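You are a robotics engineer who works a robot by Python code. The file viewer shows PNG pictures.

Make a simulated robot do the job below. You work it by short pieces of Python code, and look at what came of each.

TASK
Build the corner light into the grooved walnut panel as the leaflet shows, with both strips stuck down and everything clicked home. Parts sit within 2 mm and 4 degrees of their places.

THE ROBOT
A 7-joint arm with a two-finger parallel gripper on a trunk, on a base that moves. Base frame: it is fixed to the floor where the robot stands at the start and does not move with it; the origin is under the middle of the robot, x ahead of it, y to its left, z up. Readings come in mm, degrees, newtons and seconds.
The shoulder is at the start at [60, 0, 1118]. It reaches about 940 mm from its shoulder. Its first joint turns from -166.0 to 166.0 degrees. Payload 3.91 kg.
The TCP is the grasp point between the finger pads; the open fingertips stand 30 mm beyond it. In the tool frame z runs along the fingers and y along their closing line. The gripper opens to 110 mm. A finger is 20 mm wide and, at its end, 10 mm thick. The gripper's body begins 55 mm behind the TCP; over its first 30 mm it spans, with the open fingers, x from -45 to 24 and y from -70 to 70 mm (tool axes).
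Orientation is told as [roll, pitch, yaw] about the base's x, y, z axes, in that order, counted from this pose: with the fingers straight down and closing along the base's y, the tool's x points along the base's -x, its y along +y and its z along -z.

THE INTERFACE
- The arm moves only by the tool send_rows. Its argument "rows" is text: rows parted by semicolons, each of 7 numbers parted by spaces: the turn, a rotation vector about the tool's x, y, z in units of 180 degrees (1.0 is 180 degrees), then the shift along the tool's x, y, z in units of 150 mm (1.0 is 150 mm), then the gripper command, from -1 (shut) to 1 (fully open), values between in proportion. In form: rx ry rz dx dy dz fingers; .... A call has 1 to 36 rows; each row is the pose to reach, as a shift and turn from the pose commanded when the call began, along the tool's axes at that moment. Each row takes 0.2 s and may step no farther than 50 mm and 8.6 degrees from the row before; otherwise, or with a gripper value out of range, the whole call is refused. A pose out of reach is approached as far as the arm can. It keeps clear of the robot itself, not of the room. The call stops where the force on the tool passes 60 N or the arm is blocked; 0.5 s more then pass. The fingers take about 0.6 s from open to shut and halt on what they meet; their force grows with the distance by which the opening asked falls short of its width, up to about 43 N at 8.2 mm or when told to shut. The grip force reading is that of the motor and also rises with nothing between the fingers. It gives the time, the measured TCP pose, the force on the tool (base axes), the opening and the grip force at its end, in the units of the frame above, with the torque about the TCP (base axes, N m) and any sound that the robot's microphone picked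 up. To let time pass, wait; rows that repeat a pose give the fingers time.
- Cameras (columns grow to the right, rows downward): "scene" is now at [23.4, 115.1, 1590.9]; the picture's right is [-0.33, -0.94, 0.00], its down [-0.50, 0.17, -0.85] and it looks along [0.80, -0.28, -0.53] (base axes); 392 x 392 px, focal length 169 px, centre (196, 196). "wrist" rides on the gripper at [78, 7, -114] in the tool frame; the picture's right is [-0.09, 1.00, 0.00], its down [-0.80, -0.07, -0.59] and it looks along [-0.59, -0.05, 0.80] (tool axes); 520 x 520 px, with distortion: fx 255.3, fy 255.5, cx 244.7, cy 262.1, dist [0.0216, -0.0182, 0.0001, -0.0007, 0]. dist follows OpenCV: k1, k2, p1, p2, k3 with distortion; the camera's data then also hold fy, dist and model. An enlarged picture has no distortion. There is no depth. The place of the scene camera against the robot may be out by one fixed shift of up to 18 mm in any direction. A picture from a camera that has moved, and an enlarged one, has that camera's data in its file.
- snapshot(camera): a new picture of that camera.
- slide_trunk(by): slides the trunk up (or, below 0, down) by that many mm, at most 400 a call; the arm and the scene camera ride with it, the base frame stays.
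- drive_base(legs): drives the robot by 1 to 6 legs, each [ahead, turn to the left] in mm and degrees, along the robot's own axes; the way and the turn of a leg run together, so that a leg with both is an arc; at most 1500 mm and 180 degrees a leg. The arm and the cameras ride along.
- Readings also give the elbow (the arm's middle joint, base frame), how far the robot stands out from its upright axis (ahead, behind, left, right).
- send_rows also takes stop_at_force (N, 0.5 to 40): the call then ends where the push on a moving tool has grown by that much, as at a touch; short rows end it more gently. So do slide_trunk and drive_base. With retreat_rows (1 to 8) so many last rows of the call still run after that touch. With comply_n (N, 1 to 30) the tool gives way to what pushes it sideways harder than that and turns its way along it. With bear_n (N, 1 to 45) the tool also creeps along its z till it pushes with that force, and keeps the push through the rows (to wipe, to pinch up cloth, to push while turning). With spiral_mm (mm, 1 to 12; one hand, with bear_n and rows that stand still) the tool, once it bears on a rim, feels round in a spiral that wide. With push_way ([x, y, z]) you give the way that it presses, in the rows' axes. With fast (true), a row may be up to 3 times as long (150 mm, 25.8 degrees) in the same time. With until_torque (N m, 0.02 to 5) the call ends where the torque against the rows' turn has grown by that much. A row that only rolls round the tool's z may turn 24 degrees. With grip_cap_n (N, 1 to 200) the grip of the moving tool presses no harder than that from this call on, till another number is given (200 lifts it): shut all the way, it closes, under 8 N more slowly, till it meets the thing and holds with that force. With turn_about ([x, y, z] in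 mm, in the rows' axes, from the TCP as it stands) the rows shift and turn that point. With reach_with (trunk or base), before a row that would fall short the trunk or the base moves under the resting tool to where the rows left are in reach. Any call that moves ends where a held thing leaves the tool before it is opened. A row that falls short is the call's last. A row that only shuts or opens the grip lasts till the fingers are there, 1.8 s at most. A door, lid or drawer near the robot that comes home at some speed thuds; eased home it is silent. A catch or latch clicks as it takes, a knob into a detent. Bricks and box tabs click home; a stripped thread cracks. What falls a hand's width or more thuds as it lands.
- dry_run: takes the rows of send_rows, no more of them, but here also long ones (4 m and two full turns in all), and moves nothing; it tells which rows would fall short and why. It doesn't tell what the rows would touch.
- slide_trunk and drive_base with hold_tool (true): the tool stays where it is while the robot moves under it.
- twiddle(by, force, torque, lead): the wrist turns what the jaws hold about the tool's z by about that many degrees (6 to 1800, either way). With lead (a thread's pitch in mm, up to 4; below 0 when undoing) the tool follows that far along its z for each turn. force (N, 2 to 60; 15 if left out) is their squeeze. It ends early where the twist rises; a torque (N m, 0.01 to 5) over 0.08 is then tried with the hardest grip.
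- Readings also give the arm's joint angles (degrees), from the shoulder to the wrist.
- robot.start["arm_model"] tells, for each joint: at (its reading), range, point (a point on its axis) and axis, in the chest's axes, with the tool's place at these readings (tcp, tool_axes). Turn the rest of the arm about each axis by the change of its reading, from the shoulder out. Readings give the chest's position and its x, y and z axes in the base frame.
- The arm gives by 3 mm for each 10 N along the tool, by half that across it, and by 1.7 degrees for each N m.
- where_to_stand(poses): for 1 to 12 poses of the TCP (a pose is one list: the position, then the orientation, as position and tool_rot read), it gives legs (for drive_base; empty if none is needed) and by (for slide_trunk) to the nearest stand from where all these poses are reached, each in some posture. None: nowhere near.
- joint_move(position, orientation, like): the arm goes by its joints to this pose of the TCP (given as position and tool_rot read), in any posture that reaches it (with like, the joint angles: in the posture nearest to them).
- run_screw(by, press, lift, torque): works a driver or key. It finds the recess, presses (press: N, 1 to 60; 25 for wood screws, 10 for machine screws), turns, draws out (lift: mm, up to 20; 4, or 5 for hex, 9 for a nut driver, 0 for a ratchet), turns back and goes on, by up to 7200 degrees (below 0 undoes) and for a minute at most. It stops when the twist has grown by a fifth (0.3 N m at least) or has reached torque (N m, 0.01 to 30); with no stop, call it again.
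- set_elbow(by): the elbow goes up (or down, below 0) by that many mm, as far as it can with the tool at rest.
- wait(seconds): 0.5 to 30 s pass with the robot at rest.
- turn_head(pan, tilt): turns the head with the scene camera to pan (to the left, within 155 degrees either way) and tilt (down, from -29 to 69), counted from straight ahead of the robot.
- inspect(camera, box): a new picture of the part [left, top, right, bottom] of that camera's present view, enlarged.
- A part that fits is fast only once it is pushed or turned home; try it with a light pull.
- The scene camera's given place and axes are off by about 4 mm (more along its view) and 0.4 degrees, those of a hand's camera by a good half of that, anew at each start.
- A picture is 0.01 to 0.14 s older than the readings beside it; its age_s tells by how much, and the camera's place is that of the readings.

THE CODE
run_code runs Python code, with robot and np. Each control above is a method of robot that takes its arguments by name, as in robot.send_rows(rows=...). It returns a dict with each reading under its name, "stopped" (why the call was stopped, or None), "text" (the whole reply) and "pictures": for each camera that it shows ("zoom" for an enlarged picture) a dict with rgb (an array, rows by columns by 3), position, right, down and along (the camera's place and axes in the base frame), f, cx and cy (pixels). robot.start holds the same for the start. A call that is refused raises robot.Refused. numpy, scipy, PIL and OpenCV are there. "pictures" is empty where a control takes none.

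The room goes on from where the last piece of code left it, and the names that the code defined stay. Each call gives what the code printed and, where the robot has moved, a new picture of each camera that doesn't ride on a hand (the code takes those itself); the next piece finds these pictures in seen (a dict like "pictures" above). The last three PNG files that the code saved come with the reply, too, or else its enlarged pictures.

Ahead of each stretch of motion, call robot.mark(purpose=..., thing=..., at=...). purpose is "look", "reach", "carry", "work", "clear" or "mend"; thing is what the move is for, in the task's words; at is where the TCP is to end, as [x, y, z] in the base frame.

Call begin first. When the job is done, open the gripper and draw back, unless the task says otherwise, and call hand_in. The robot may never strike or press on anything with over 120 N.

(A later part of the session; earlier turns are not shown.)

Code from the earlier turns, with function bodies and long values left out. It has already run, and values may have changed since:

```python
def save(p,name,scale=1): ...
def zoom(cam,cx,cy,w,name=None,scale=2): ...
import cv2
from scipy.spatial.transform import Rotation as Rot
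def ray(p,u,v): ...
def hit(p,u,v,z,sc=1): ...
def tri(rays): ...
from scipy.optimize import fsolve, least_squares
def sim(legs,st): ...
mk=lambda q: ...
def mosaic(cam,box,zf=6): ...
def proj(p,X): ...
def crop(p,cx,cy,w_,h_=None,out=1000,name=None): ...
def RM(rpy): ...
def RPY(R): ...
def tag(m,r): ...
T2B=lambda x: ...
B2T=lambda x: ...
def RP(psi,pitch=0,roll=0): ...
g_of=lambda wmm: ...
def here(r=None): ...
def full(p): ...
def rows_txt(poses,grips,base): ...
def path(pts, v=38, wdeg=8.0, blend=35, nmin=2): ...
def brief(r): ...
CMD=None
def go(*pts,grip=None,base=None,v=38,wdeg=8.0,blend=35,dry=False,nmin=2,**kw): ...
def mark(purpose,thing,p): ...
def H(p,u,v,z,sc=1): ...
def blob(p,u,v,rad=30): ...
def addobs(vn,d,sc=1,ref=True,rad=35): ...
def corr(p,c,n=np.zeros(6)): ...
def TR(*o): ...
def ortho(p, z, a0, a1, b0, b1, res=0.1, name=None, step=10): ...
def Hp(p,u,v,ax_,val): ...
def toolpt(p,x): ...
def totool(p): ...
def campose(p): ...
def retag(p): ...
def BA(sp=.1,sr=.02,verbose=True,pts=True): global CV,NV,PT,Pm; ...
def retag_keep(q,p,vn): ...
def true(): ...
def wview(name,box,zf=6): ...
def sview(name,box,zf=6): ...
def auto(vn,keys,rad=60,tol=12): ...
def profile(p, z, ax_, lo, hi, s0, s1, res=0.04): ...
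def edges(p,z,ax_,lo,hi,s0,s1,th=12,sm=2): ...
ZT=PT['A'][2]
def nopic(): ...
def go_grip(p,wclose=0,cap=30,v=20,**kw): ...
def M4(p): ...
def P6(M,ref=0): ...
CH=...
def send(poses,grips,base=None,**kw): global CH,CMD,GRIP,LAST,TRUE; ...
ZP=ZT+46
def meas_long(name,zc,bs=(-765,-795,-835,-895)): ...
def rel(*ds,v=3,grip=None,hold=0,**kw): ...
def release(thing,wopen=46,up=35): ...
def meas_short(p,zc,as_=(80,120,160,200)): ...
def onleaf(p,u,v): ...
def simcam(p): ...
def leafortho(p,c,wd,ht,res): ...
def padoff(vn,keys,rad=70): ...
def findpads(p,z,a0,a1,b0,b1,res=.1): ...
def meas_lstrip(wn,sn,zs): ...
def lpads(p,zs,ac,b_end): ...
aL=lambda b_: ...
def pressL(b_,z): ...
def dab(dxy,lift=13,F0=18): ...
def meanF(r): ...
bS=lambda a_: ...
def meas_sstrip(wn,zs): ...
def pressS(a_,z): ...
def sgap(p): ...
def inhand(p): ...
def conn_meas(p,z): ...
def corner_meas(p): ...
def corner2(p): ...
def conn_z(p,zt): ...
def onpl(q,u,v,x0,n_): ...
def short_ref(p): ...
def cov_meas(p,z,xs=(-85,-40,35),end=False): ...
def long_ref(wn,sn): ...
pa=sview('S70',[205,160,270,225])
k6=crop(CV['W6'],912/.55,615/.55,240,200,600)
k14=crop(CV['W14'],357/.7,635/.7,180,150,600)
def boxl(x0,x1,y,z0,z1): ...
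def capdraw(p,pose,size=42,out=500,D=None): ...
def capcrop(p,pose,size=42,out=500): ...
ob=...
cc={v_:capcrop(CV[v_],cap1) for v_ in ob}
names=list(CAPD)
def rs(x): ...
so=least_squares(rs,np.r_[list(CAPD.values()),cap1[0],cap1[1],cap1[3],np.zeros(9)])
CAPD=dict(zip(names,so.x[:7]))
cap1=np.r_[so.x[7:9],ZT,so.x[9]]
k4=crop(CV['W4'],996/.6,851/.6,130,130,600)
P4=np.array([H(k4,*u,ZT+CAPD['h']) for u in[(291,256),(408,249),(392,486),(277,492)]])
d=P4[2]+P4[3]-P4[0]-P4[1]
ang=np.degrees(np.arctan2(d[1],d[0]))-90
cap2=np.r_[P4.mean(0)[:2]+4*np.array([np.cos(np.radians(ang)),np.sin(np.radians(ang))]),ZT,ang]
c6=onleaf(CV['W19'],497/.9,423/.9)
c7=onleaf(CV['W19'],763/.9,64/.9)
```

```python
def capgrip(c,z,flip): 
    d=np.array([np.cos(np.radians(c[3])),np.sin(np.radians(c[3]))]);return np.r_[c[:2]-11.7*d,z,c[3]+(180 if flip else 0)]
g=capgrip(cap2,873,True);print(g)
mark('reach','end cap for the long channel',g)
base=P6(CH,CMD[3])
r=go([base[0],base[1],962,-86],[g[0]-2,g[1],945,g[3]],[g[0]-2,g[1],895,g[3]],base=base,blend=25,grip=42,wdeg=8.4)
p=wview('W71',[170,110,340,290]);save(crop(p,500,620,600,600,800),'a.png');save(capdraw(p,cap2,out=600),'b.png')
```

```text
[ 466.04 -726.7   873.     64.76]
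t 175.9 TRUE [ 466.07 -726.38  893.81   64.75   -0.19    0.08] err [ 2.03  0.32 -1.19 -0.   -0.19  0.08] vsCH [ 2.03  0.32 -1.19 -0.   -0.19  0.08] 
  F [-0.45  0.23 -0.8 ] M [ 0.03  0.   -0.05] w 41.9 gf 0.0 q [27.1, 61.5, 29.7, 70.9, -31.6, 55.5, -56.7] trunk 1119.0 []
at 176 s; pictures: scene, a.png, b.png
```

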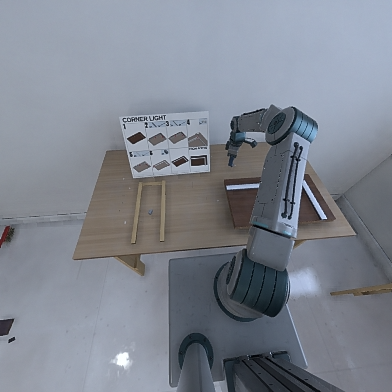

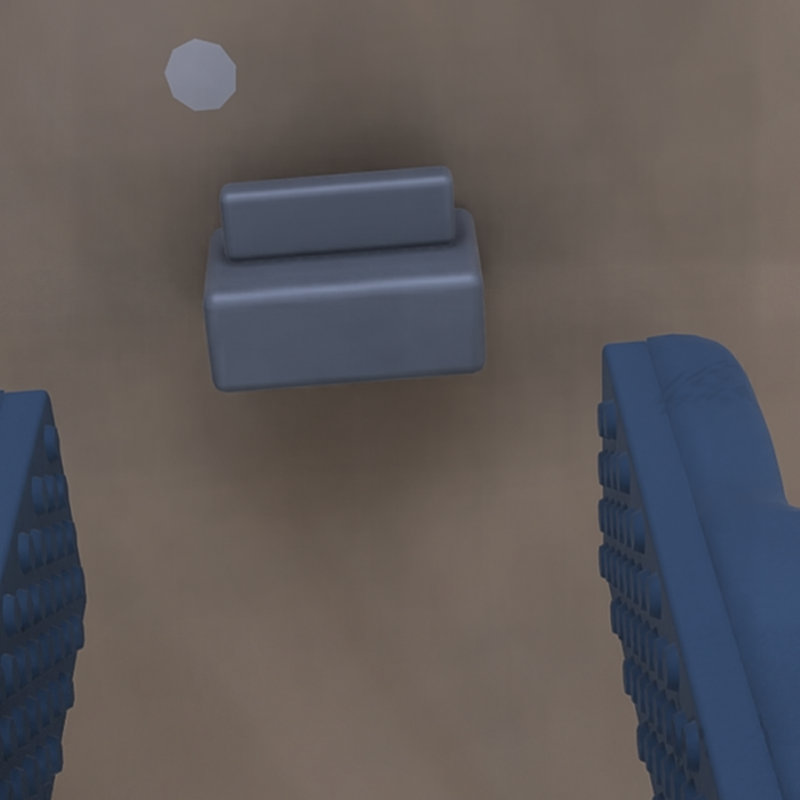

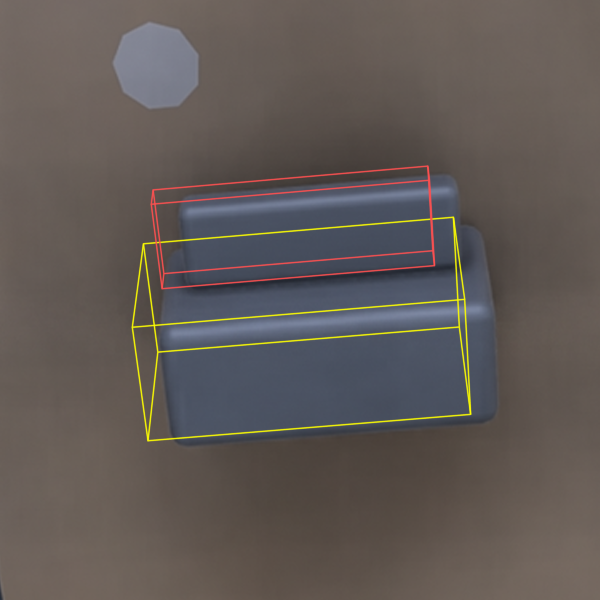

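```python
r=rel([-1.3,1.4,-6],[-1.3,1.4,-20],v=9)
def cap_meas(p,ztop):
    q=inhand(p)
    print('along',edges(q,ztop,0,-26,2,-4,4,th=25),'across',edges(q,ztop,1,-15,15,-9,-6,th=40))
p=wview('W72',[170,130,340,290]);cap_meas(p,ZT+15.6-TRUE[2]);save(crop(p,480,560,600,600,600),'a.png')
```

```text
t 177.1 TRUE [ 467.13 -725.4   874.52   64.89   -0.19    0.01] err [ 4.38 -0.1  -0.48  0.14 -0.19  0.01] vsCH [ 4.38 -0.1  -0.48  0.14 -0.19  0.01] 
  F [ 0.56 -0.58 -0.2 ] M [-0.03 -0.01 -0.01] w 41.9 gf 0.0 q [26.7, 63.0, 29.0, 71.0, -32.1, 53.8, -56.3] trunk 1119.0 []
along [(-22.48, 217), (-21.52, 194), (-21.12, -144), (-16.32, -142), (-15.6, 116), (-13.12, 134), (-12.48, -114), (-4.84, -80), (-4.36, -130)] across [(-11.08, -103), (-10.8, 77), (11.28, -62)]
at 177 s; pictures: scene, a.png
```

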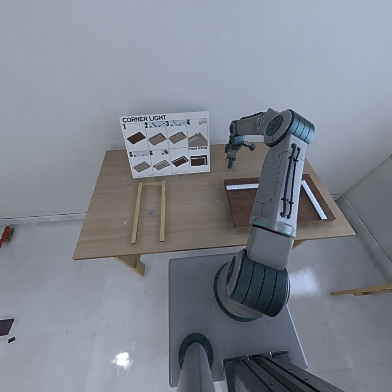

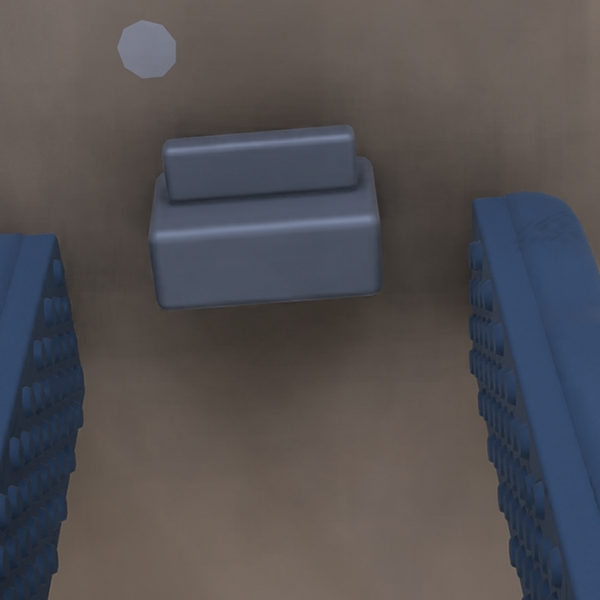

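```python
base=CMD.copy();t_=base+full([-.3,-.55,0]);r=send([t_,t_],[42,0],base,grip_cap_n=38)
G5=TRUE.copy();p=wview('W73',[170,130,340,290]);cap_meas(p,-21);im0=crop(p,480,560,500,500,600)['rgb']
if 19<r['width']<24:
    mark('carry','end cap for the long channel',[268.6,-638,916.5])
    base=CMD.copy()
    r=go([base[0]-3,base[1],958,66],[266.5,-630,955,90.3],[266.5,-636,918,90.3]  ,base=base,blend=22,v=30)
    p=wview('W74',[150,0,360,290]);cap_meas(p,-21);save(p,'a.png',.6)
save(im0,'b.png')
```

```text
t 178.1 TRUE [ 465.06 -725.01  875.53   64.86   -0.2     0.03] err [ 2.62  0.84  0.53  0.1  -0.2   0.03] vsCH [ 2.62  0.84  0.53  0.1  -0.2   0.03] 
  F [0.58 0.56 0.3 ] M [-0.   -0.01  0.02] w 21.9 gf 37.7 q [26.8, 62.9, 28.9, 71.2, -32.1, 53.7, -56.3] trunk 1119.0 []
along [(-20.96, 212), (-20.0, 198), (-19.56, -144), (-14.76, -143), (-14.04, 125), (-11.48, 134), (-10.88, -127), (-3.2, -89), (-2.92, 84), (-2.72, -119)] across [(-11.88, -65), (-11.4, -131), (-10.52, 82), (11.48, 96)]
t 181.2 TRUE [ 268.57 -634.9   916.8    90.06    0.     -0.28] err [ 2.07  1.1  -1.2  -0.24  0.   -0.28] vsCH [ 2.07  1.1  -1.2  -0.24  0.   -0.28] 
  F [0.47 0.18 0.3 ] M [0.02 0.01 0.01] w 21.9 gf 37.5 q [31.8, 37.8, 34.2, 120.3, -39.1, 33.0, -58.6] trunk 1118.7 []
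along [(-22.72, -671), (-21.2, 30), (-20.96, -463), (-20.0, 62), (-14.8, -96), (-13.92, 38), (-11.56, 126), (-10.88, -72), (-3.16, -71), (-2.84, 301)] across [(-11.4, -216), (-10.56, 94), (10.6, -58), (11.48, 102), (11.84, 110)]
at 181 s; pictures: scene, a.png, b.png
```

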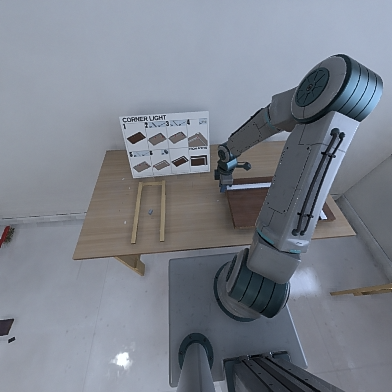

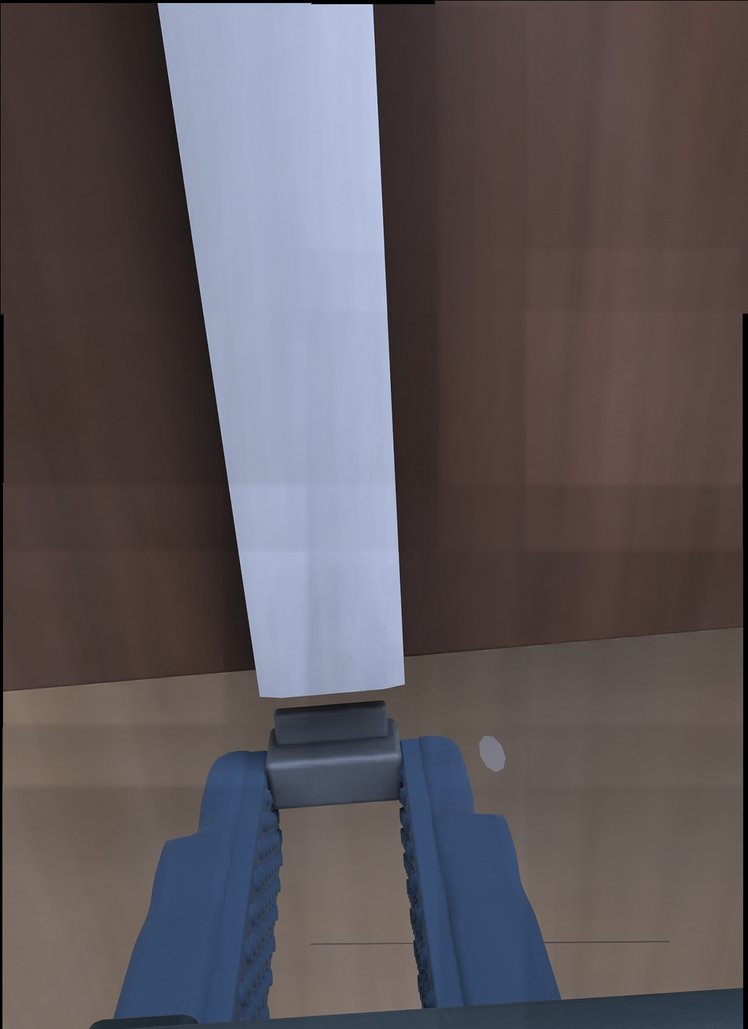

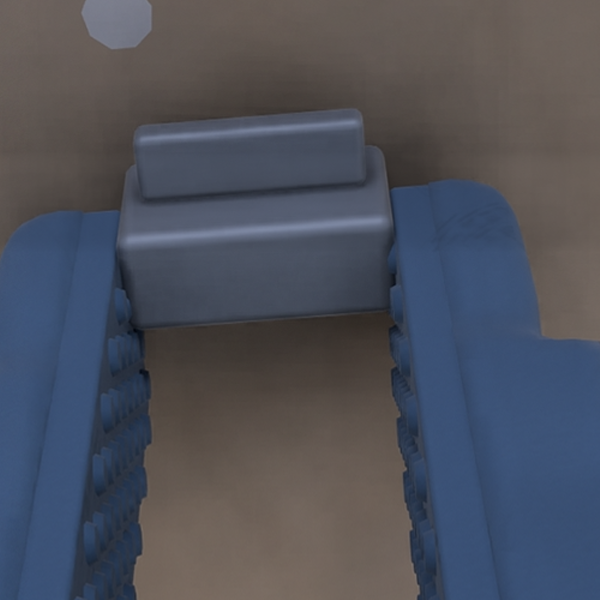

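```python
def spotsize(p,k):
    c=H(p,*blob(p,*proj(p,T2B(PT[k])),70)[0],PT[k][2]);res=.04
    aa=np.arange(c[0]-6,c[0]+6,res);bb=np.arange(c[1]-6,c[1]+6,res);Bg,Ag=np.meshgrid(bb,aa);uv=proj(p,T2B(np.stack([Ag,Bg,np.full_like(Ag,c[2])],-1))).astype(np.float32)
    im=cv2.remap(p['rgb'].astype(np.float32).mean(2),uv[...,0],uv[...,1],cv2.INTER_CUBIC);rr=np.hypot(Ag-c[0],Bg-c[1])
    hi=np.median(im[rr<1.8]);lo=np.median(im[(rr>4)&(rr<4.6)]);return np.sqrt(((im>(hi+lo)/2)&(rr<4.6)).sum())*res
for v_ in('W4','W71','W72','W73'):print(v_,spotsize(CV[v_],'E'),B2T(CV[v_]['position'])[2]-ZT)
def end_ref(wn):
    p=wview(wn,[100,0,340,260]);q=inhand(p);zt=TRUE[2];z=896.3-zt;ys=[]
    for x in(-95,-65,-35):
        e=edges(q,z,1,-16,16,x-3,x+3,th=300);lo=max(e,key=lambda t:t[1])[0];hi=min(e,key=lambda t:t[1])[0];k=23.04/(hi-lo)
        yc=7.9+((lo+hi)/2-7.9)*k;f=edges(q,ZP+.3-zt,1,-66,-55,x-3,x+3,th=60)[0][0];zp=116.2-(116.2-(ZP+.3-zt))*(7.9-yc+60)/(7.9-f)
        print(x,'cover top %.2f yc %.2f panel top %.2f'%(116.2-(116.2-z)*k,yc,zp))
    print('panel end',edges(q,zp,0,-32,-8,30,40,th=60),'cover end',edges(q,z,0,-32,-9,10.3+yc,10.9+yc,th=200));return p
p=end_ref('W75');print(edges(inhand(p),-27.5,1,-13,13,-16,-14,th=40))
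pa=sview('S75',[205,160,270,225]);save(crop(pa,125,175,110,80,800),'a.png')
```

```text
W4 5.197845707598486 394.81258513854596
W71 5.207686626516614 172.0241507128883
W72 5.189527916872594 152.72504529186608
W73 5.225782238096034 153.72471667777575
Traceback (most recent call last):
  File "code107", line 15, in <module>
    p=end_ref('W75');print(edges(inhand(p),-27.5,1,-13,13,-16,-14,th=40))
  File "code107", line 12, in end_ref
    yc=7.9+((lo+hi)/2-7.9)*k;f=edges(q,ZP+.3-zt,1,-66,-55,x-3,x+3,th=60)[0][0];zp=116.2-(116.2-(ZP+.3-zt))*(7.9-yc+60)/(7.9-f)
                               ~~~~~~~~~~~~~~~~~~~~~~~~~~~~~~~~~~~~~~~~~^^^
IndexError: list index out of range
at 181 s; pictures: 1229_zoom.png, 1230_zoom.png, 1231_zoom.png
```

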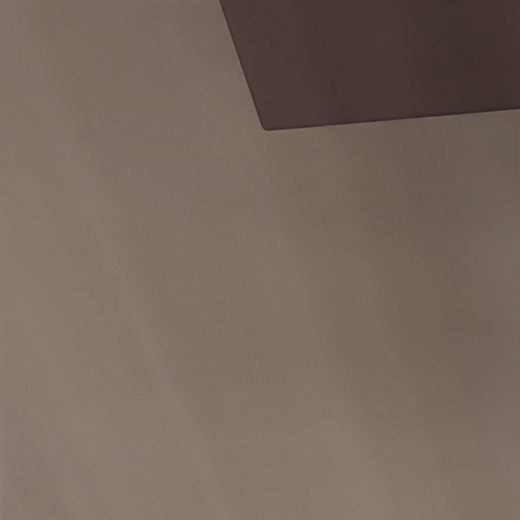

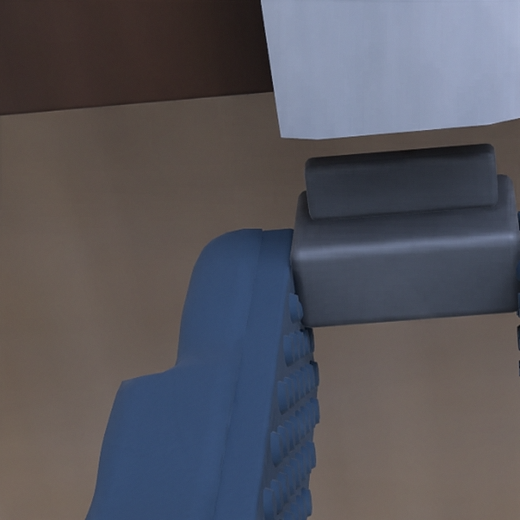

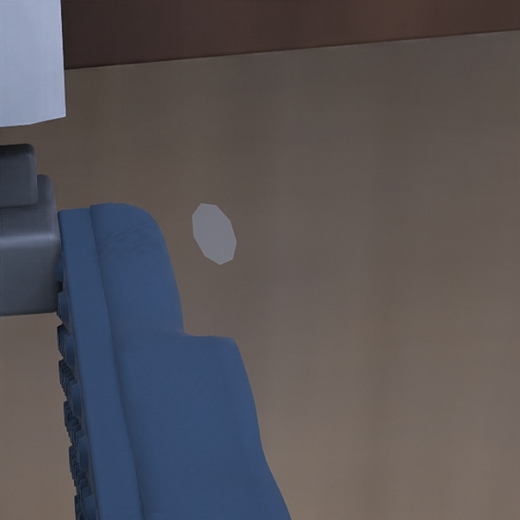

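```python
def end_ref(wn):
    p=wview(wn,[60,0,340,260]);q=inhand(p);zt=TRUE[2];z=896.3-zt;ys=[]
    for x in(-90,-65,-35):
        e=edges(q,z,1,-16,16,x-3,x+3,th=300);lo=max(e,key=lambda t:t[1])[0];hi=min(e,key=lambda t:t[1])[0];k=23.04/(hi-lo)
        yc=7.9+((lo+hi)/2-7.9)*k;f=edges(q,ZP+.3-zt,1,-66,-55,x-3,x+3,th=60)[0][0];zp=116.2-(116.2-(ZP+.3-zt))*(7.9-yc+60)/(7.9-f)
        print(x,'cover top %.2f yc %.2f panel top %.2f'%(116.2-(116.2-z)*k,yc,zp))
    print('panel end',edges(q,zp,0,-32,-8,30,40,th=60),'cover end',edges(q,z,0,-32,-9,10.3+yc,10.9+yc,th=200));return p
nopic()
p=end_ref('W75');print(edges(inhand(p),-27.5,1,-13,13,-16,-14,th=40), B2T(inhand(p)['position']))
print('spot A',H(p,*blob(p,*proj(p,T2B(PT['A'])),70)[0],PT['A'][2])-PT['A'])
pa=sview('S75',[205,160,270,225]);save(crop(pa,125,175,110,80,800),'a.png')
```

```text
-90 cover top -20.97 yc 0.65 panel top -32.01
-65 cover top -21.21 yc 0.74 panel top -31.90
-35 cover top -20.73 yc 0.89 panel top -31.76
panel end [(-24.0, -74), (-23.76, 268)] cover end [(-23.28, -763)]
[(-10.16, -57), (-9.72, 72), (-9.52, -74), (9.6, -99)] [-77.95   6.04 116.39]
spot A [-0.47  2.01  0.  ]
at 181 s; pictures: n.png, a.png
```

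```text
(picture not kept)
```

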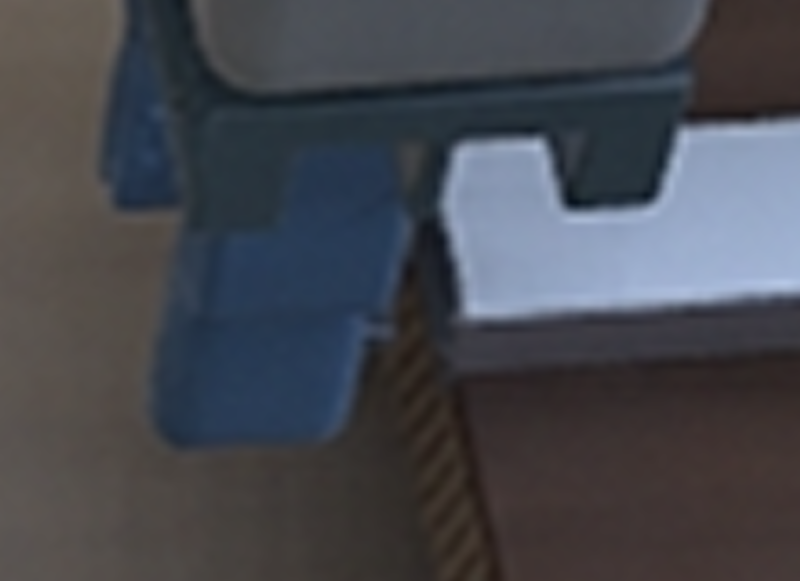

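```python
r=rel([-.7,-3.5,0,.2],v=3,hold=1)
p=end_ref('W76');nopic()
```

```text
t 182.0 TRUE [ 269.22 -639.54  915.72   90.55   -0.01   -0.31] err [ 3.42 -0.04 -2.28  0.05 -0.01 -0.31] vsCH [ 3.42 -0.04 -2.28  0.05 -0.01 -0.31] 
  F [-0.05 -0.19  0.2 ] M [0.03 0.01 0.03] w 21.9 gf 37.4 q [32.5, 37.7, 34.3, 120.3, -39.2, 33.1, -59.5] trunk 1118.7 []
-90 cover top -21.57 yc 0.91 panel top -32.67
-65 cover top -21.57 yc 0.83 panel top -32.58
-35 cover top -21.57 yc 0.75 panel top -32.49
panel end [(-19.64, -70), (-19.36, 258)] cover end [(-19.84, -721)]
at 182 s; pictures: scene, n.png
```

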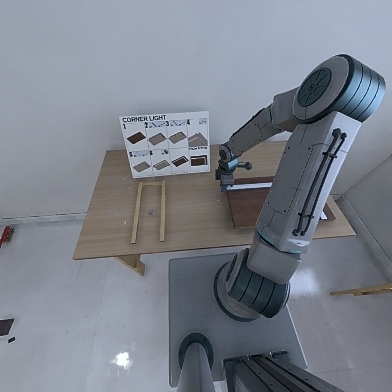

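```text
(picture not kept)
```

```python
mark('work','end cap for the long channel',[268.6,-649,916])
r=rel([-.7,-.5,-.4,-.05],[-.7,-6.5,-.4,-.05],v=2,hold=1,stop_at_force=6)
p=end_ref('W77');cap_meas(p,-21);save(crop(p,1130,1180,500,420,600),'a.png')
```

```text
t 183.6 TRUE [ 266.98 -645.67  916.97   90.54   -0.05   -0.32] err [ 1.88  0.33 -0.63  0.09 -0.05 -0.32] vsCH [ 1.88  0.33 -0.63  0.09 -0.05 -0.32] 
  F [ 0.43 -0.33  0.  ] M [ 0.02 -0.02  0.  ] w 21.9 gf 38.0 q [33.2, 37.7, 34.2, 120.4, -39.3, 32.9, -60.2] trunk 1118.7 []
-90 cover top -21.15 yc -0.07 panel top -31.94
-65 cover top -20.91 yc -0.15 panel top -31.87
-35 cover top -20.91 yc -0.27 panel top -31.78
panel end [(-14.12, -71), (-13.84, 308)] cover end [(-13.56, -669)]
along [(-13.32, 36), (-13.04, -917), (-12.76, 64), (-11.36, 144), (-3.2, -62), (-2.88, 248)] across [(-11.44, -200), (-10.6, 98), (10.72, -44), (11.48, 127), (11.88, 92)]
at 184 s; pictures: scene, a.png
```

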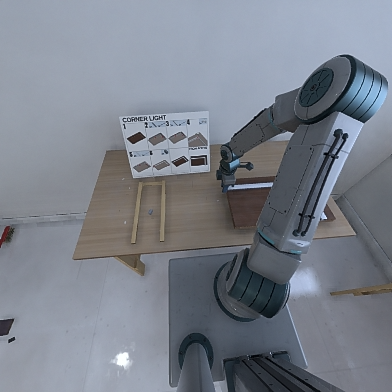

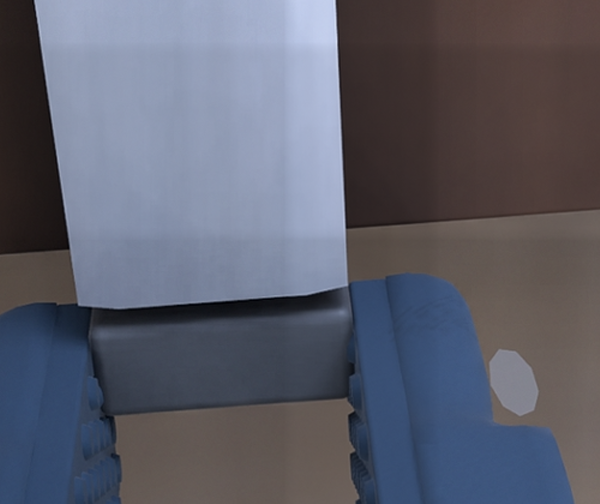

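```python
def spotA(p): print('spot A',H(p,*blob(p,*proj(p,T2B(PT['A'])),70)[0],PT['A'][2])-PT['A'],'panel end',edges(p,ZP+.3,1,-668,-652,230,240,th=100))
spotA(p)
r=rel([0,-5.6,0],v=1.5,hold=2)
p=end_ref('W78');cap_meas(p,-21);spotA(p);save(crop(p,1130,1180,500,420,600),'a.png')
```

```text
spot A [-0.69  1.05  0.  ] panel end [(-659.48, 306)]
t 185.3 TRUE [ 266.44 -647.    917.07   90.53   -0.34   -0.37] err [ 1.34  4.6  -0.53  0.08 -0.34 -0.37] vsCH [ 1.34  4.6  -0.53  0.08 -0.34 -0.37] 
  F [1.07 5.93 3.2 ] M [ 0.11  0.01 -0.01] w 21.9 gf 38.0 q [33.8, 37.9, 34.5, 120.3, -39.1, 32.9, -60.9] trunk 1117.6 ['mean force: [-1.7, 6.16, 3.51]', 'heard: snap']
-90 cover top -20.77 yc 0.36 panel top -31.62
-65 cover top -20.77 yc 0.24 panel top -31.71
-35 cover top -20.77 yc 0.12 panel top -31.71
panel end [(-12.04, -73), (-11.76, 277)] cover end [(-11.4, -539)]
along [(-10.92, -770), (-10.64, 63), (-10.28, 67), (-3.2, -67), (-2.88, 263)] across [(-11.44, -225), (-10.6, 103), (10.72, -47), (11.48, 137), (11.84, 96)]
spot A [-1.57  2.01  0.  ] panel end [(-658.52, 272)]
at 185 s; pictures: scene, a.png
```

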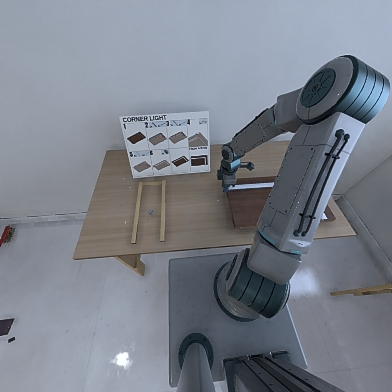

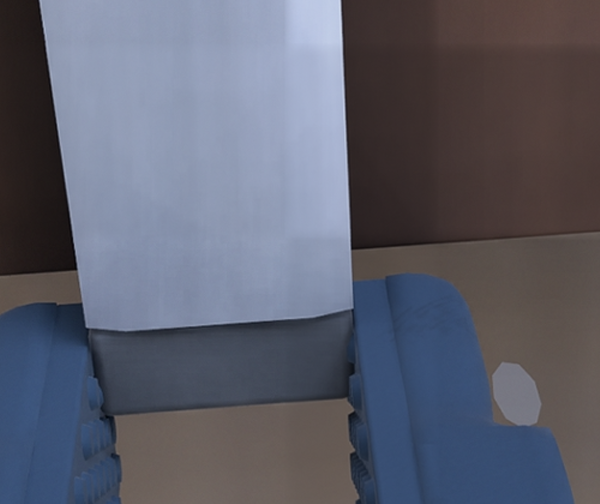

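```python
r=rel([0,5.4,.4],v=2.5,hold=2)
p=end_ref('W79');nopic()
```

```text
t 186.6 TRUE [ 266.66 -647.45  917.37   90.54    0.18   -0.4 ] err [ 1.56 -1.25 -0.63  0.09  0.18 -0.4 ] vsCH [ 1.56 -1.25 -0.63  0.09  0.18 -0.4 ] 
  F [ 1.62 -4.52  0.6 ] M [-0.03 -0.05  0.01] w 21.9 gf 38.3 q [33.1, 37.6, 34.0, 120.5, -39.4, 32.9, -60.1] trunk 1118.0 ['mean force: [2.63, -1.68, -0.28]']
-90 cover top -21.07 yc 0.20 panel top -32.18
-65 cover top -21.07 yc 0.12 panel top -32.10
-35 cover top -20.84 yc 0.07 panel top -31.85
panel end [(-12.04, -73), (-11.76, 276)] cover end [(-11.32, -535)]
at 187 s; pictures: scene, n.png
```

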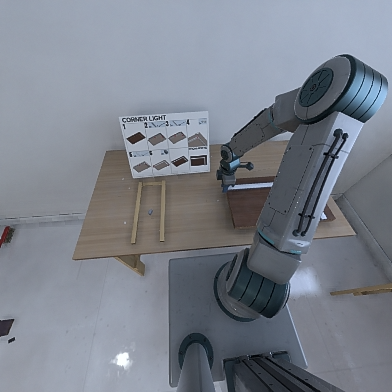

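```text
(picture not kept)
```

```python
release('end cap for the long channel',42,36)
g=capgrip(cap1,874.5,False);print(g)
mark('reach','end cap for the short channel',g)
r=go([g[0]-1.5,g[1]-1,945,g[3]],[g[0]-1.5,g[1]-1,895,g[3]],base=P6(CH,CMD[3]),blend=40)
p=wview('W80',[170,130,340,290]);save(capdraw(p,cap1,out=600),'b.png')
```

```text
t 188.3 TRUE [ 266.31 -646.44  953.21   90.56    0.07   -0.33] err [ 1.21 -0.24 -0.79  0.11  0.07 -0.33] vsCH [ 1.21 -0.24 -0.79  0.11  0.07 -0.33] 
  F [-0.03 -0.1  -0.1 ] M [-0.03  0.01  0.01] w 42.0 gf 0.1 q [36.7, 33.6, 38.4, 120.1, -34.7, 37.3, -64.2] trunk 1118.0 []
[ 188.97 -301.63  874.5    66.85]
t 191.1 TRUE [ 187.99 -301.79  893.68   66.89    0.08   -0.2 ] err [ 0.52  0.85 -1.32  0.03  0.08 -0.2 ] vsCH [ 0.52  0.85 -1.32  0.03  0.08 -0.2 ] 
  F [-0.18 -0.26 -0.2 ] M [ 0.04 -0.01  0.  ] w 42.0 gf 0.0 q [-19.7, 42.5, 26.8, 112.3, -34.1, 33.2, 3.5] trunk 1117.9 []
at 191 s; pictures: scene, b.png
```

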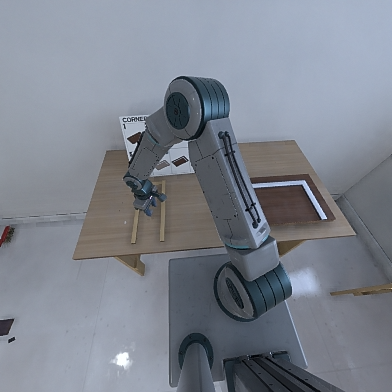

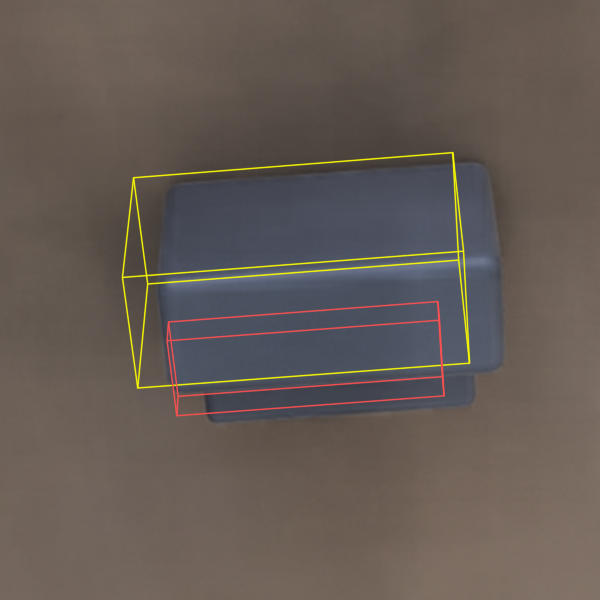

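```python
r=rel([-.9,1.5,-6],[-.9,1.5,-19],v=9)
def cap_meas2(p,ztop):
    q=inhand(p)
    print('along',edges(q,ztop,0,-10,22,-4,4,th=30),'across',edges(q,ztop,1,-15,15,6,9,th=40))
p=wview('W81',[170,130,340,290]);cap_meas2(p,-21);save(crop(p,480,640,600,600,600),'a.png')
```

```text
t 192.1 TRUE [ 189.36 -299.43  875.6    66.96   -0.02   -0.12] err [ 2.79  1.7  -0.4   0.11 -0.02 -0.12] vsCH [ 2.79  1.7  -0.4   0.11 -0.02 -0.12] 
  F [-0.25  0.59  0.3 ] M [-0.02 -0.01 -0.06] w 42.0 gf 0.0 q [-21.1, 44.6, 25.1, 111.8, -35.3, 31.3, 4.6] trunk 1117.9 []
along [(-5.16, 149), (2.36, 131), (2.92, -93), (10.64, -48), (10.92, 65), (11.16, -134), (13.08, 113)] across [(-10.44, -160), (-10.16, 56), (11.68, -59), (12.2, 142)]
at 192 s; pictures: scene, a.png
```

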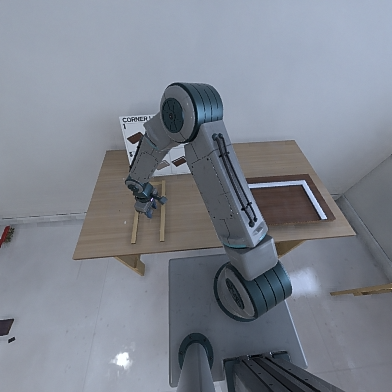

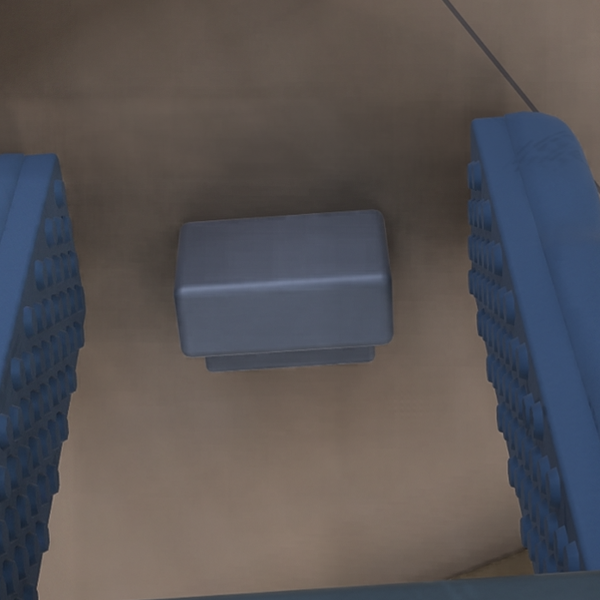

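```python
base=CMD.copy();t_=base+full([-.65,0,-.5]);r=send([t_,t_],[42,0],base,grip_cap_n=38)
G6=TRUE.copy();p=wview('W82',[170,130,340,290]);cap_meas2(p,-21)
if 19<r['width']<24:
    mark('carry','end cap for the short channel',[47,-1041.9,916.5])
    base=CMD.copy()
    r=go([base[0],base[1]-3,958,65],[170,-680,965,32],[44,-1042.5,955,.4],[44,-1042.5,918.5,.4],base=base,blend=26,v=38)
    p=wview('W83',[110,130,360,290]);cap_meas2(p,-21);save(p,'a.png',.8)
else: nopic()
```

```text
t 193.0 TRUE [ 189.68 -300.26  874.99   66.91   -0.37   -0.11] err [ 3.76  0.87 -0.51  0.06 -0.37 -0.11] vsCH [ 3.76  0.87 -0.51  0.06 -0.37 -0.11] 
  F [-0.26 -0.55  0.  ] M [-0.01  0.01  0.01] w 21.8 gf 30.9 q [-21.0, 44.5, 25.1, 112.2, -35.4, 30.7, 4.7] trunk 1117.9 []
along [(-4.6, 145), (3.08, 141), (3.64, -109), (11.36, -41), (11.64, 85), (11.88, -93), (13.76, 136)] across [(-11.24, -51), (-10.68, 59), (10.48, -42), (11.2, 71), (11.8, 49), (13.04, 69)]
t 198.4 TRUE [   44.84 -1041.92   916.67     0.29    -0.11     0.34] err [ 0.84  0.58 -1.83 -0.11 -0.11  0.34] vsCH [ 0.84  0.58 -1.83 -0.11 -0.11  0.34] 
  F [ 0.47 -1.28  0.3 ] M [0.02 0.   0.01] w 21.7 gf 38.2 q [74.7, 37.6, 12.0, 111.1, -13.2, 32.8, -53.4] trunk 1117.9 []
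along [(-4.64, 80), (11.64, 88), (11.88, -160), (13.92, -98), (14.8, 46), (16.24, 201), (17.2, -66)] across [(-12.32, -48), (-11.48, 64), (-11.16, -123), (-10.72, 62), (10.44, -72), (11.2, 133), (12.64, 69), (12.88, -73)]
at 198 s; pictures: scene, a.png
```

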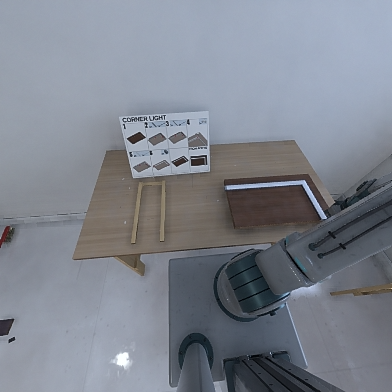

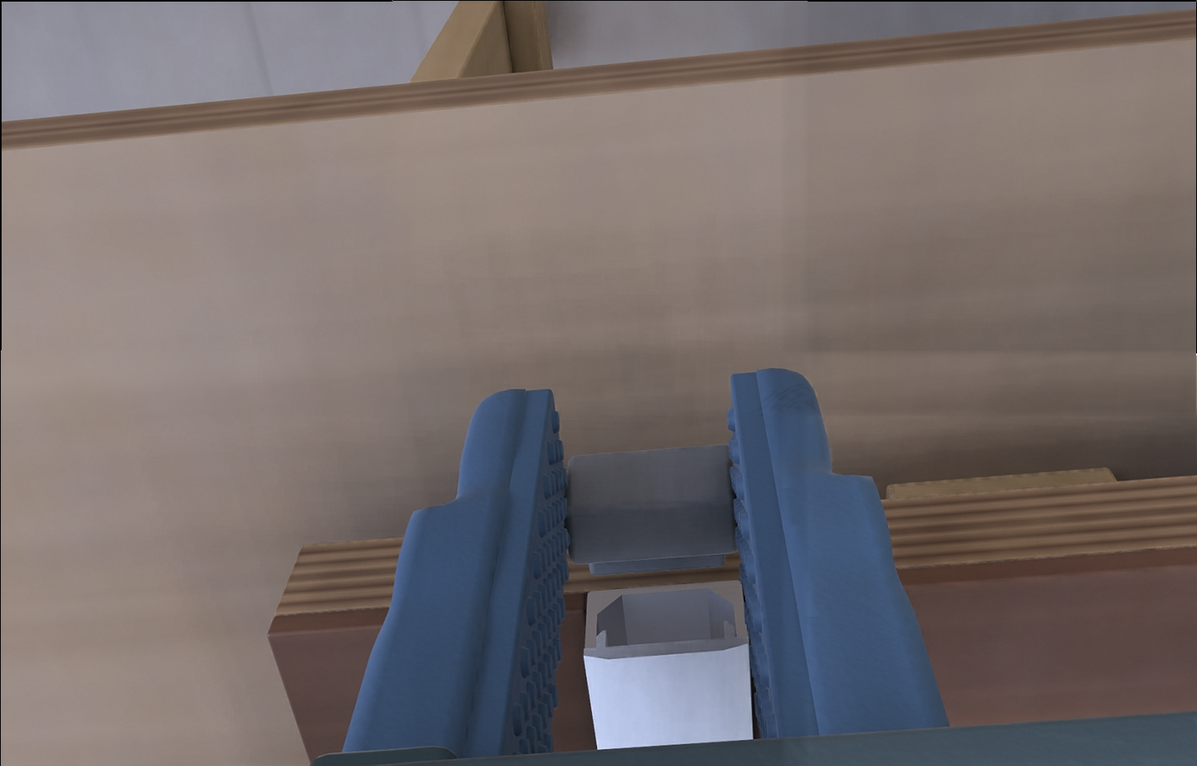

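```python
def end_ref2(wn,new=True):
    p=wview(wn,[110,205,360,290]) if new else CV[wn];q=inhand(p);zt=TRUE[2];z=896.3-zt
    for x in(31,40):
        e=edges(q,z,1,-14,14,x-2,x+2,th=300);lo=max(e,key=lambda t:t[1])[0];hi=min(e,key=lambda t:t[1])[0];k=23.04/(hi-lo)
        yc=6.04+((lo+hi)/2-6.04)*k;f=edges(q,ZP+.3-zt,1,-66,-55,x-2,x+2,th=60)[0][0];zp=116.3-(116.3-(ZP+.3-zt))*(6.04-yc+60)/(6.04-f)
        print(x,'cover top %.2f yc %.2f panel top %.2f'%(116.3-(116.3-z)*k,yc,zp))
    print('panel lower walnut edge',[(y,edges(q,zp-4,0,8,30,y-3,y+3,th=110)[-2:]) for y in(-52,60)]);return p
p=end_ref2('W83',False)
for v_,xx in(('W73',-15.5),('W75',-16.3),('W82',16.9),('W83',16.9)):print(v_,edges(inhand(CV[v_]),-27.5,1,-11,11,xx-.3,xx+.3,th=40))
for v_ in('W72','W73'):print(v_,edges(inhand(CV[v_]),-21,1,-14,14,-6,-5,th=35))
for v_ in('W81','W82','W83'):print(v_,edges(inhand(CV[v_]),-21,1,-14,14,9,10,th=35))
nopic()
```

```text
31 cover top -18.73 yc 0.33 panel top -31.26
40 cover top -18.96 yc 0.34 panel top -31.23
panel lower walnut edge [(-52, [(26.16, -181)]), (60, [(11.44, 181), (25.76, -132)])]
W73 [(-9.68, 94), (9.6, -147)]
W75 [(-9.52, -143), (8.96, 52), (9.52, 74)]
W82 [(-9.6, -185), (-9.24, 57), (8.84, 46), (9.44, 70)]
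W83 [(-9.68, 348), (-8.96, -81), (9.56, -132)]
W72 [(-11.04, -95), (-10.76, 79), (11.12, -64)]
W73 [(-12.72, -92), (-12.2, 81), (-11.48, -50), (-11.0, -146), (-10.52, 67), (10.96, -75), (11.4, 283), (11.96, 99)]
W81 [(-10.48, -184), (-10.2, 71), (11.84, -62), (12.16, 139)]
W82 [(-13.0, -68), (-12.72, 55), (-12.44, -40), (-11.64, 84), (-11.4, -184), (-10.6, 76), (10.52, -52), (11.04, 47), (11.92, -62), (12.76, 116), (13.16, 84)]
W83 [(-13.88, 44), (-13.6, -67), (-13.32, 62), (-13.0, -91), (-12.64, 77), (-12.4, -85), (-12.08, 69), (-11.64, 155), (-11.4, -312), (-10.76, 74), (10.44, -58), (10.8, 145), (11.72, 103), (12.68, 164), (13.0, -68), (13.48, -68)]
at 198 s; pictures: n.png
```

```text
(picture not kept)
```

```python
r=rel([5,.3,.7,0,0,-.15],v=3,hold=1)
p=end_ref2('W84');save(crop(p,800,260,420,420,600),'a.png')
```

```text
t 199.3 TRUE [   50.1  -1041.02   916.56     0.37    -0.09     0.24] err [ 1.1   1.18 -2.64 -0.03 -0.09  0.39] vsCH [ 1.1   1.18 -2.64 -0.03 -0.09  0.39] 
  F [0.18 0.26 0.  ] M [-0.03  0.01 -0.01] w 21.7 gf 37.9 q [74.0, 37.7, 12.0, 110.7, -13.1, 33.2, -52.9] trunk 1117.9 []
31 cover top -20.26 yc 0.04 panel top -32.79
40 cover top -20.50 yc 0.05 panel top -32.77
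panel lower walnut edge [(-52, [(20.44, -162)]), (60, [(20.08, -140)])]
at 199 s; pictures: scene, a.png
```

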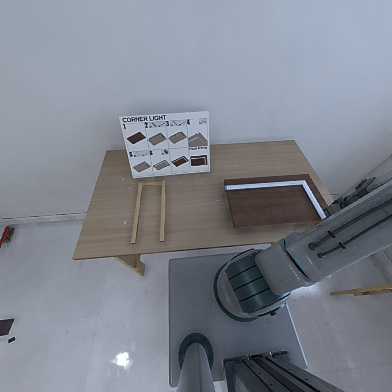

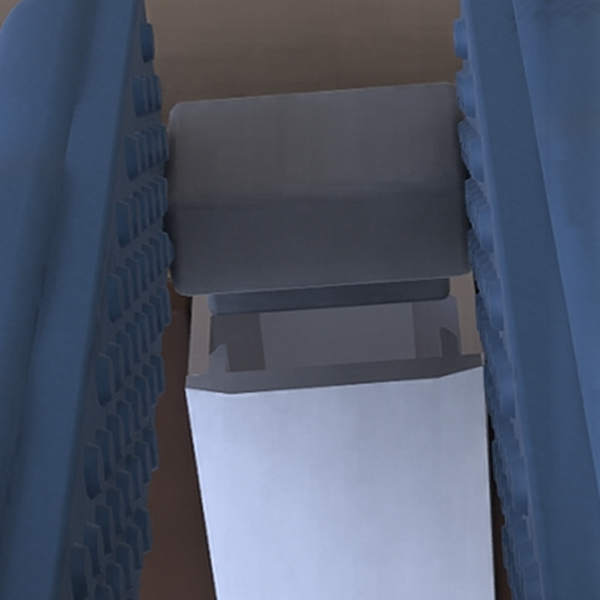

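```python
mark('work','end cap for the short channel',[58.7,-1041.8,916.5])
r=rel([6.5,0,-.2],v=2,hold=1,stop_at_force=6)
p=end_ref2('W85');cap_meas2(p,-21);save(crop(p,800,260,420,420,600),'a.png')
```

```text
t 200.7 TRUE [   55.81 -1040.24   917.09     0.33    -0.37    -0.17] err [ 0.31  1.96 -1.91 -0.07 -0.37 -0.02] vsCH [ 0.31  1.96 -1.91 -0.07 -0.37 -0.02] 
  F [-0.1   0.03 -0.2 ] M [ 0.04 -0.02  0.  ] w 21.7 gf 38.1 q [73.3, 37.7, 11.9, 110.5, -13.1, 32.6, -52.3] trunk 1117.9 []
31 cover top -20.56 yc 0.11 panel top -33.71
40 cover top -20.56 yc 0.15 panel top -33.62
panel lower walnut edge [(-52, [(14.4, -170)]), (60, [(14.88, -136)])]
along [(-5.12, 326), (-4.84, -74), (-4.56, 90), (11.36, -45), (11.6, 81), (11.84, -412), (12.88, 245), (14.52, -52), (14.8, 591), (15.12, -47)] across [(-12.32, -47), (-12.0, 51), (-11.72, -41), (-11.48, 53), (-11.2, -131), (-10.68, 65), (10.44, -62), (11.2, 130), (12.6, 61), (12.88, -76)]
at 201 s; pictures: scene, a.png
```

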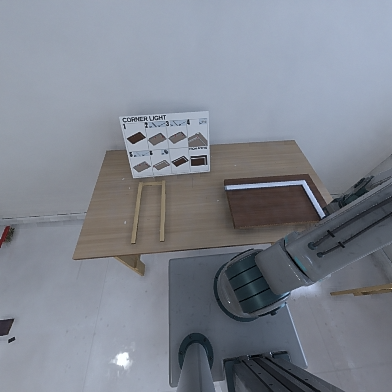

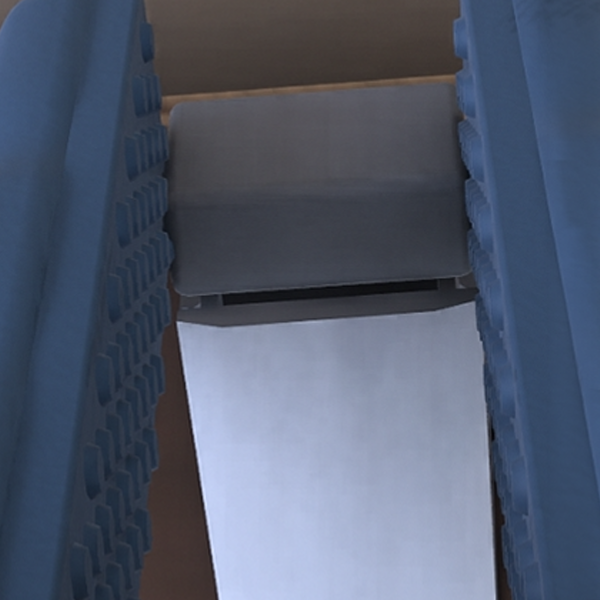

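```python
r=rel([5.6,0,-.2],v=1.5,hold=2)
p=end_ref2('W86');save(crop(p,800,260,420,420,600),'a.png')
```

```text
t 202.4 TRUE [   58.03 -1041.16   917.45     0.22     0.03    -0.22] err [-3.07  1.04 -1.35 -0.18  0.03 -0.07] vsCH [-3.07  1.04 -1.35 -0.18  0.03 -0.07] 
  F [-10.62   1.05   2.9 ] M [-0.    0.15  0.09] w 21.7 gf 38.4 q [72.5, 37.9, 11.5, 110.2, -13.3, 33.1, -51.6] trunk 1118.4 ['mean force: [-9.39, -2.17, 2.78]', 'heard: snap']
31 cover top -20.67 yc -0.14 panel top -33.45
40 cover top -20.67 yc -0.10 panel top -33.45
panel lower walnut edge [(-52, [(13.24, -169)]), (60, [(13.44, -132)])]
at 202 s; pictures: scene, a.png
```

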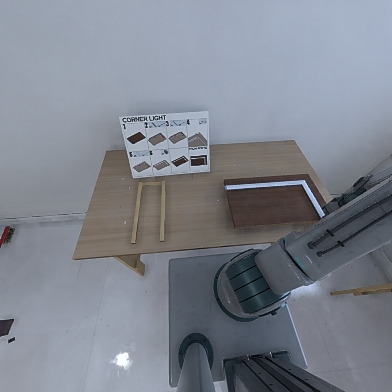

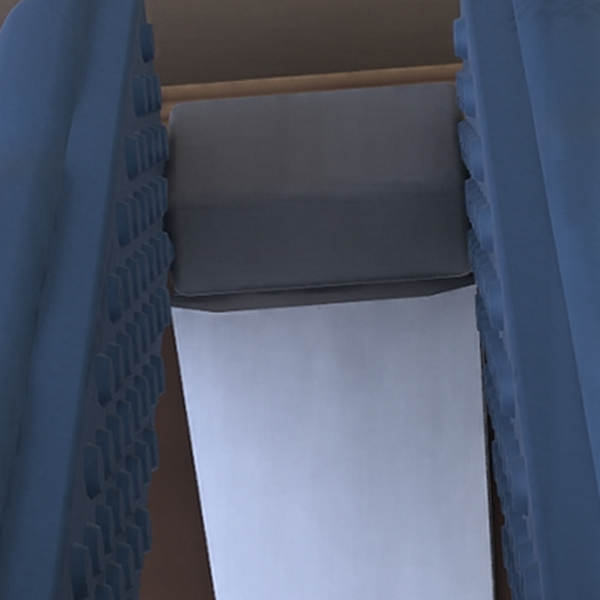

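```python
r=rel([-6.3,0,.3],v=2.5,hold=2);print(meanF(r))
p=end_ref2('W87');save(crop(p,800,260,420,420,500),'a.png')
```

```text
t 203.9 TRUE [   57.88 -1041.08   916.59     0.4     -0.58    -0.25] err [ 3.08  1.12 -2.51  0.   -0.58 -0.1 ] vsCH [ 3.08  1.12 -2.51  0.   -0.58 -0.1 ] 
  F [ 3.3  -1.56  0.  ] M [-0.02 -0.04  0.  ] w 21.7 gf 38.3 q [73.4, 37.7, 12.0, 110.6, -13.0, 32.5, -52.4] trunk 1118.4 ['mean force: [3.16, 0.53, -0.22]']
[ 3.18 -0.36 -0.22]
31 cover top -20.76 yc -0.22 panel top -33.77
40 cover top -20.76 yc -0.22 panel top -33.77
panel lower walnut edge [(-52, [(13.08, -191)]), (60, [(13.84, -155)])]
at 204 s; pictures: scene, a.png
```

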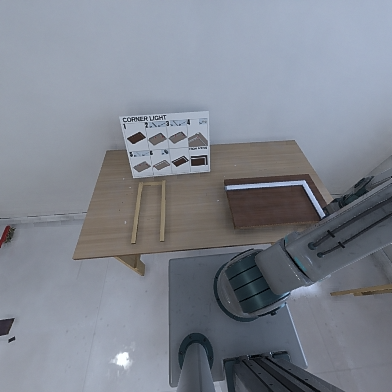

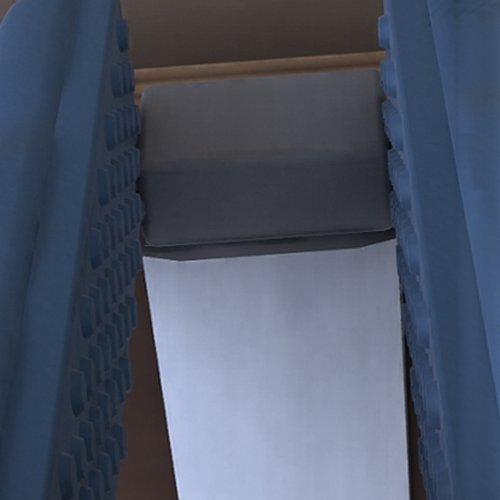

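```python
base=CMD.copy();top=full([60,-1042,1140,.4]);mark('clear','end cap for the short channel',top)
P=[base]+list(path([base,base+full([-3,0,40]),top],36,blend=15));r=send(P,[42,42]+[110]*(len(P)-2),base)
p=wview('W88',[120,100,520,290]);pa=sview('S88',[65,105,345,265])
save(pa,'a.png',.9)
z=895.8
save(np.hstack([ortho(p,z,50,100,-1066,-1016),ortho(p,z,245,295,-1066,-1016),ortho(pa,z,245,295,-690,-640)]),'b.png');save(p,'c.png',.55)
```

```text
t 206.7 TRUE [   60.89 -1040.28  1139.93     0.54    -0.51     0.2 ] err [ 0.89  1.72 -0.07  0.14 -0.51  0.2 ] vsCH [ 0.89  1.72 -0.07  0.14 -0.51  0.2 ] 
  F [-0.77 -0.51 -0.2 ] M [ 0.04 -0.   -0.04] w 109.8 gf 0.2 q [76.5, 18.3, 15.9, 99.1, -5.0, 63.2, -58.6] trunk 1118.4 []
at 207 s; pictures: scene, a.png, b.png, c.png
```

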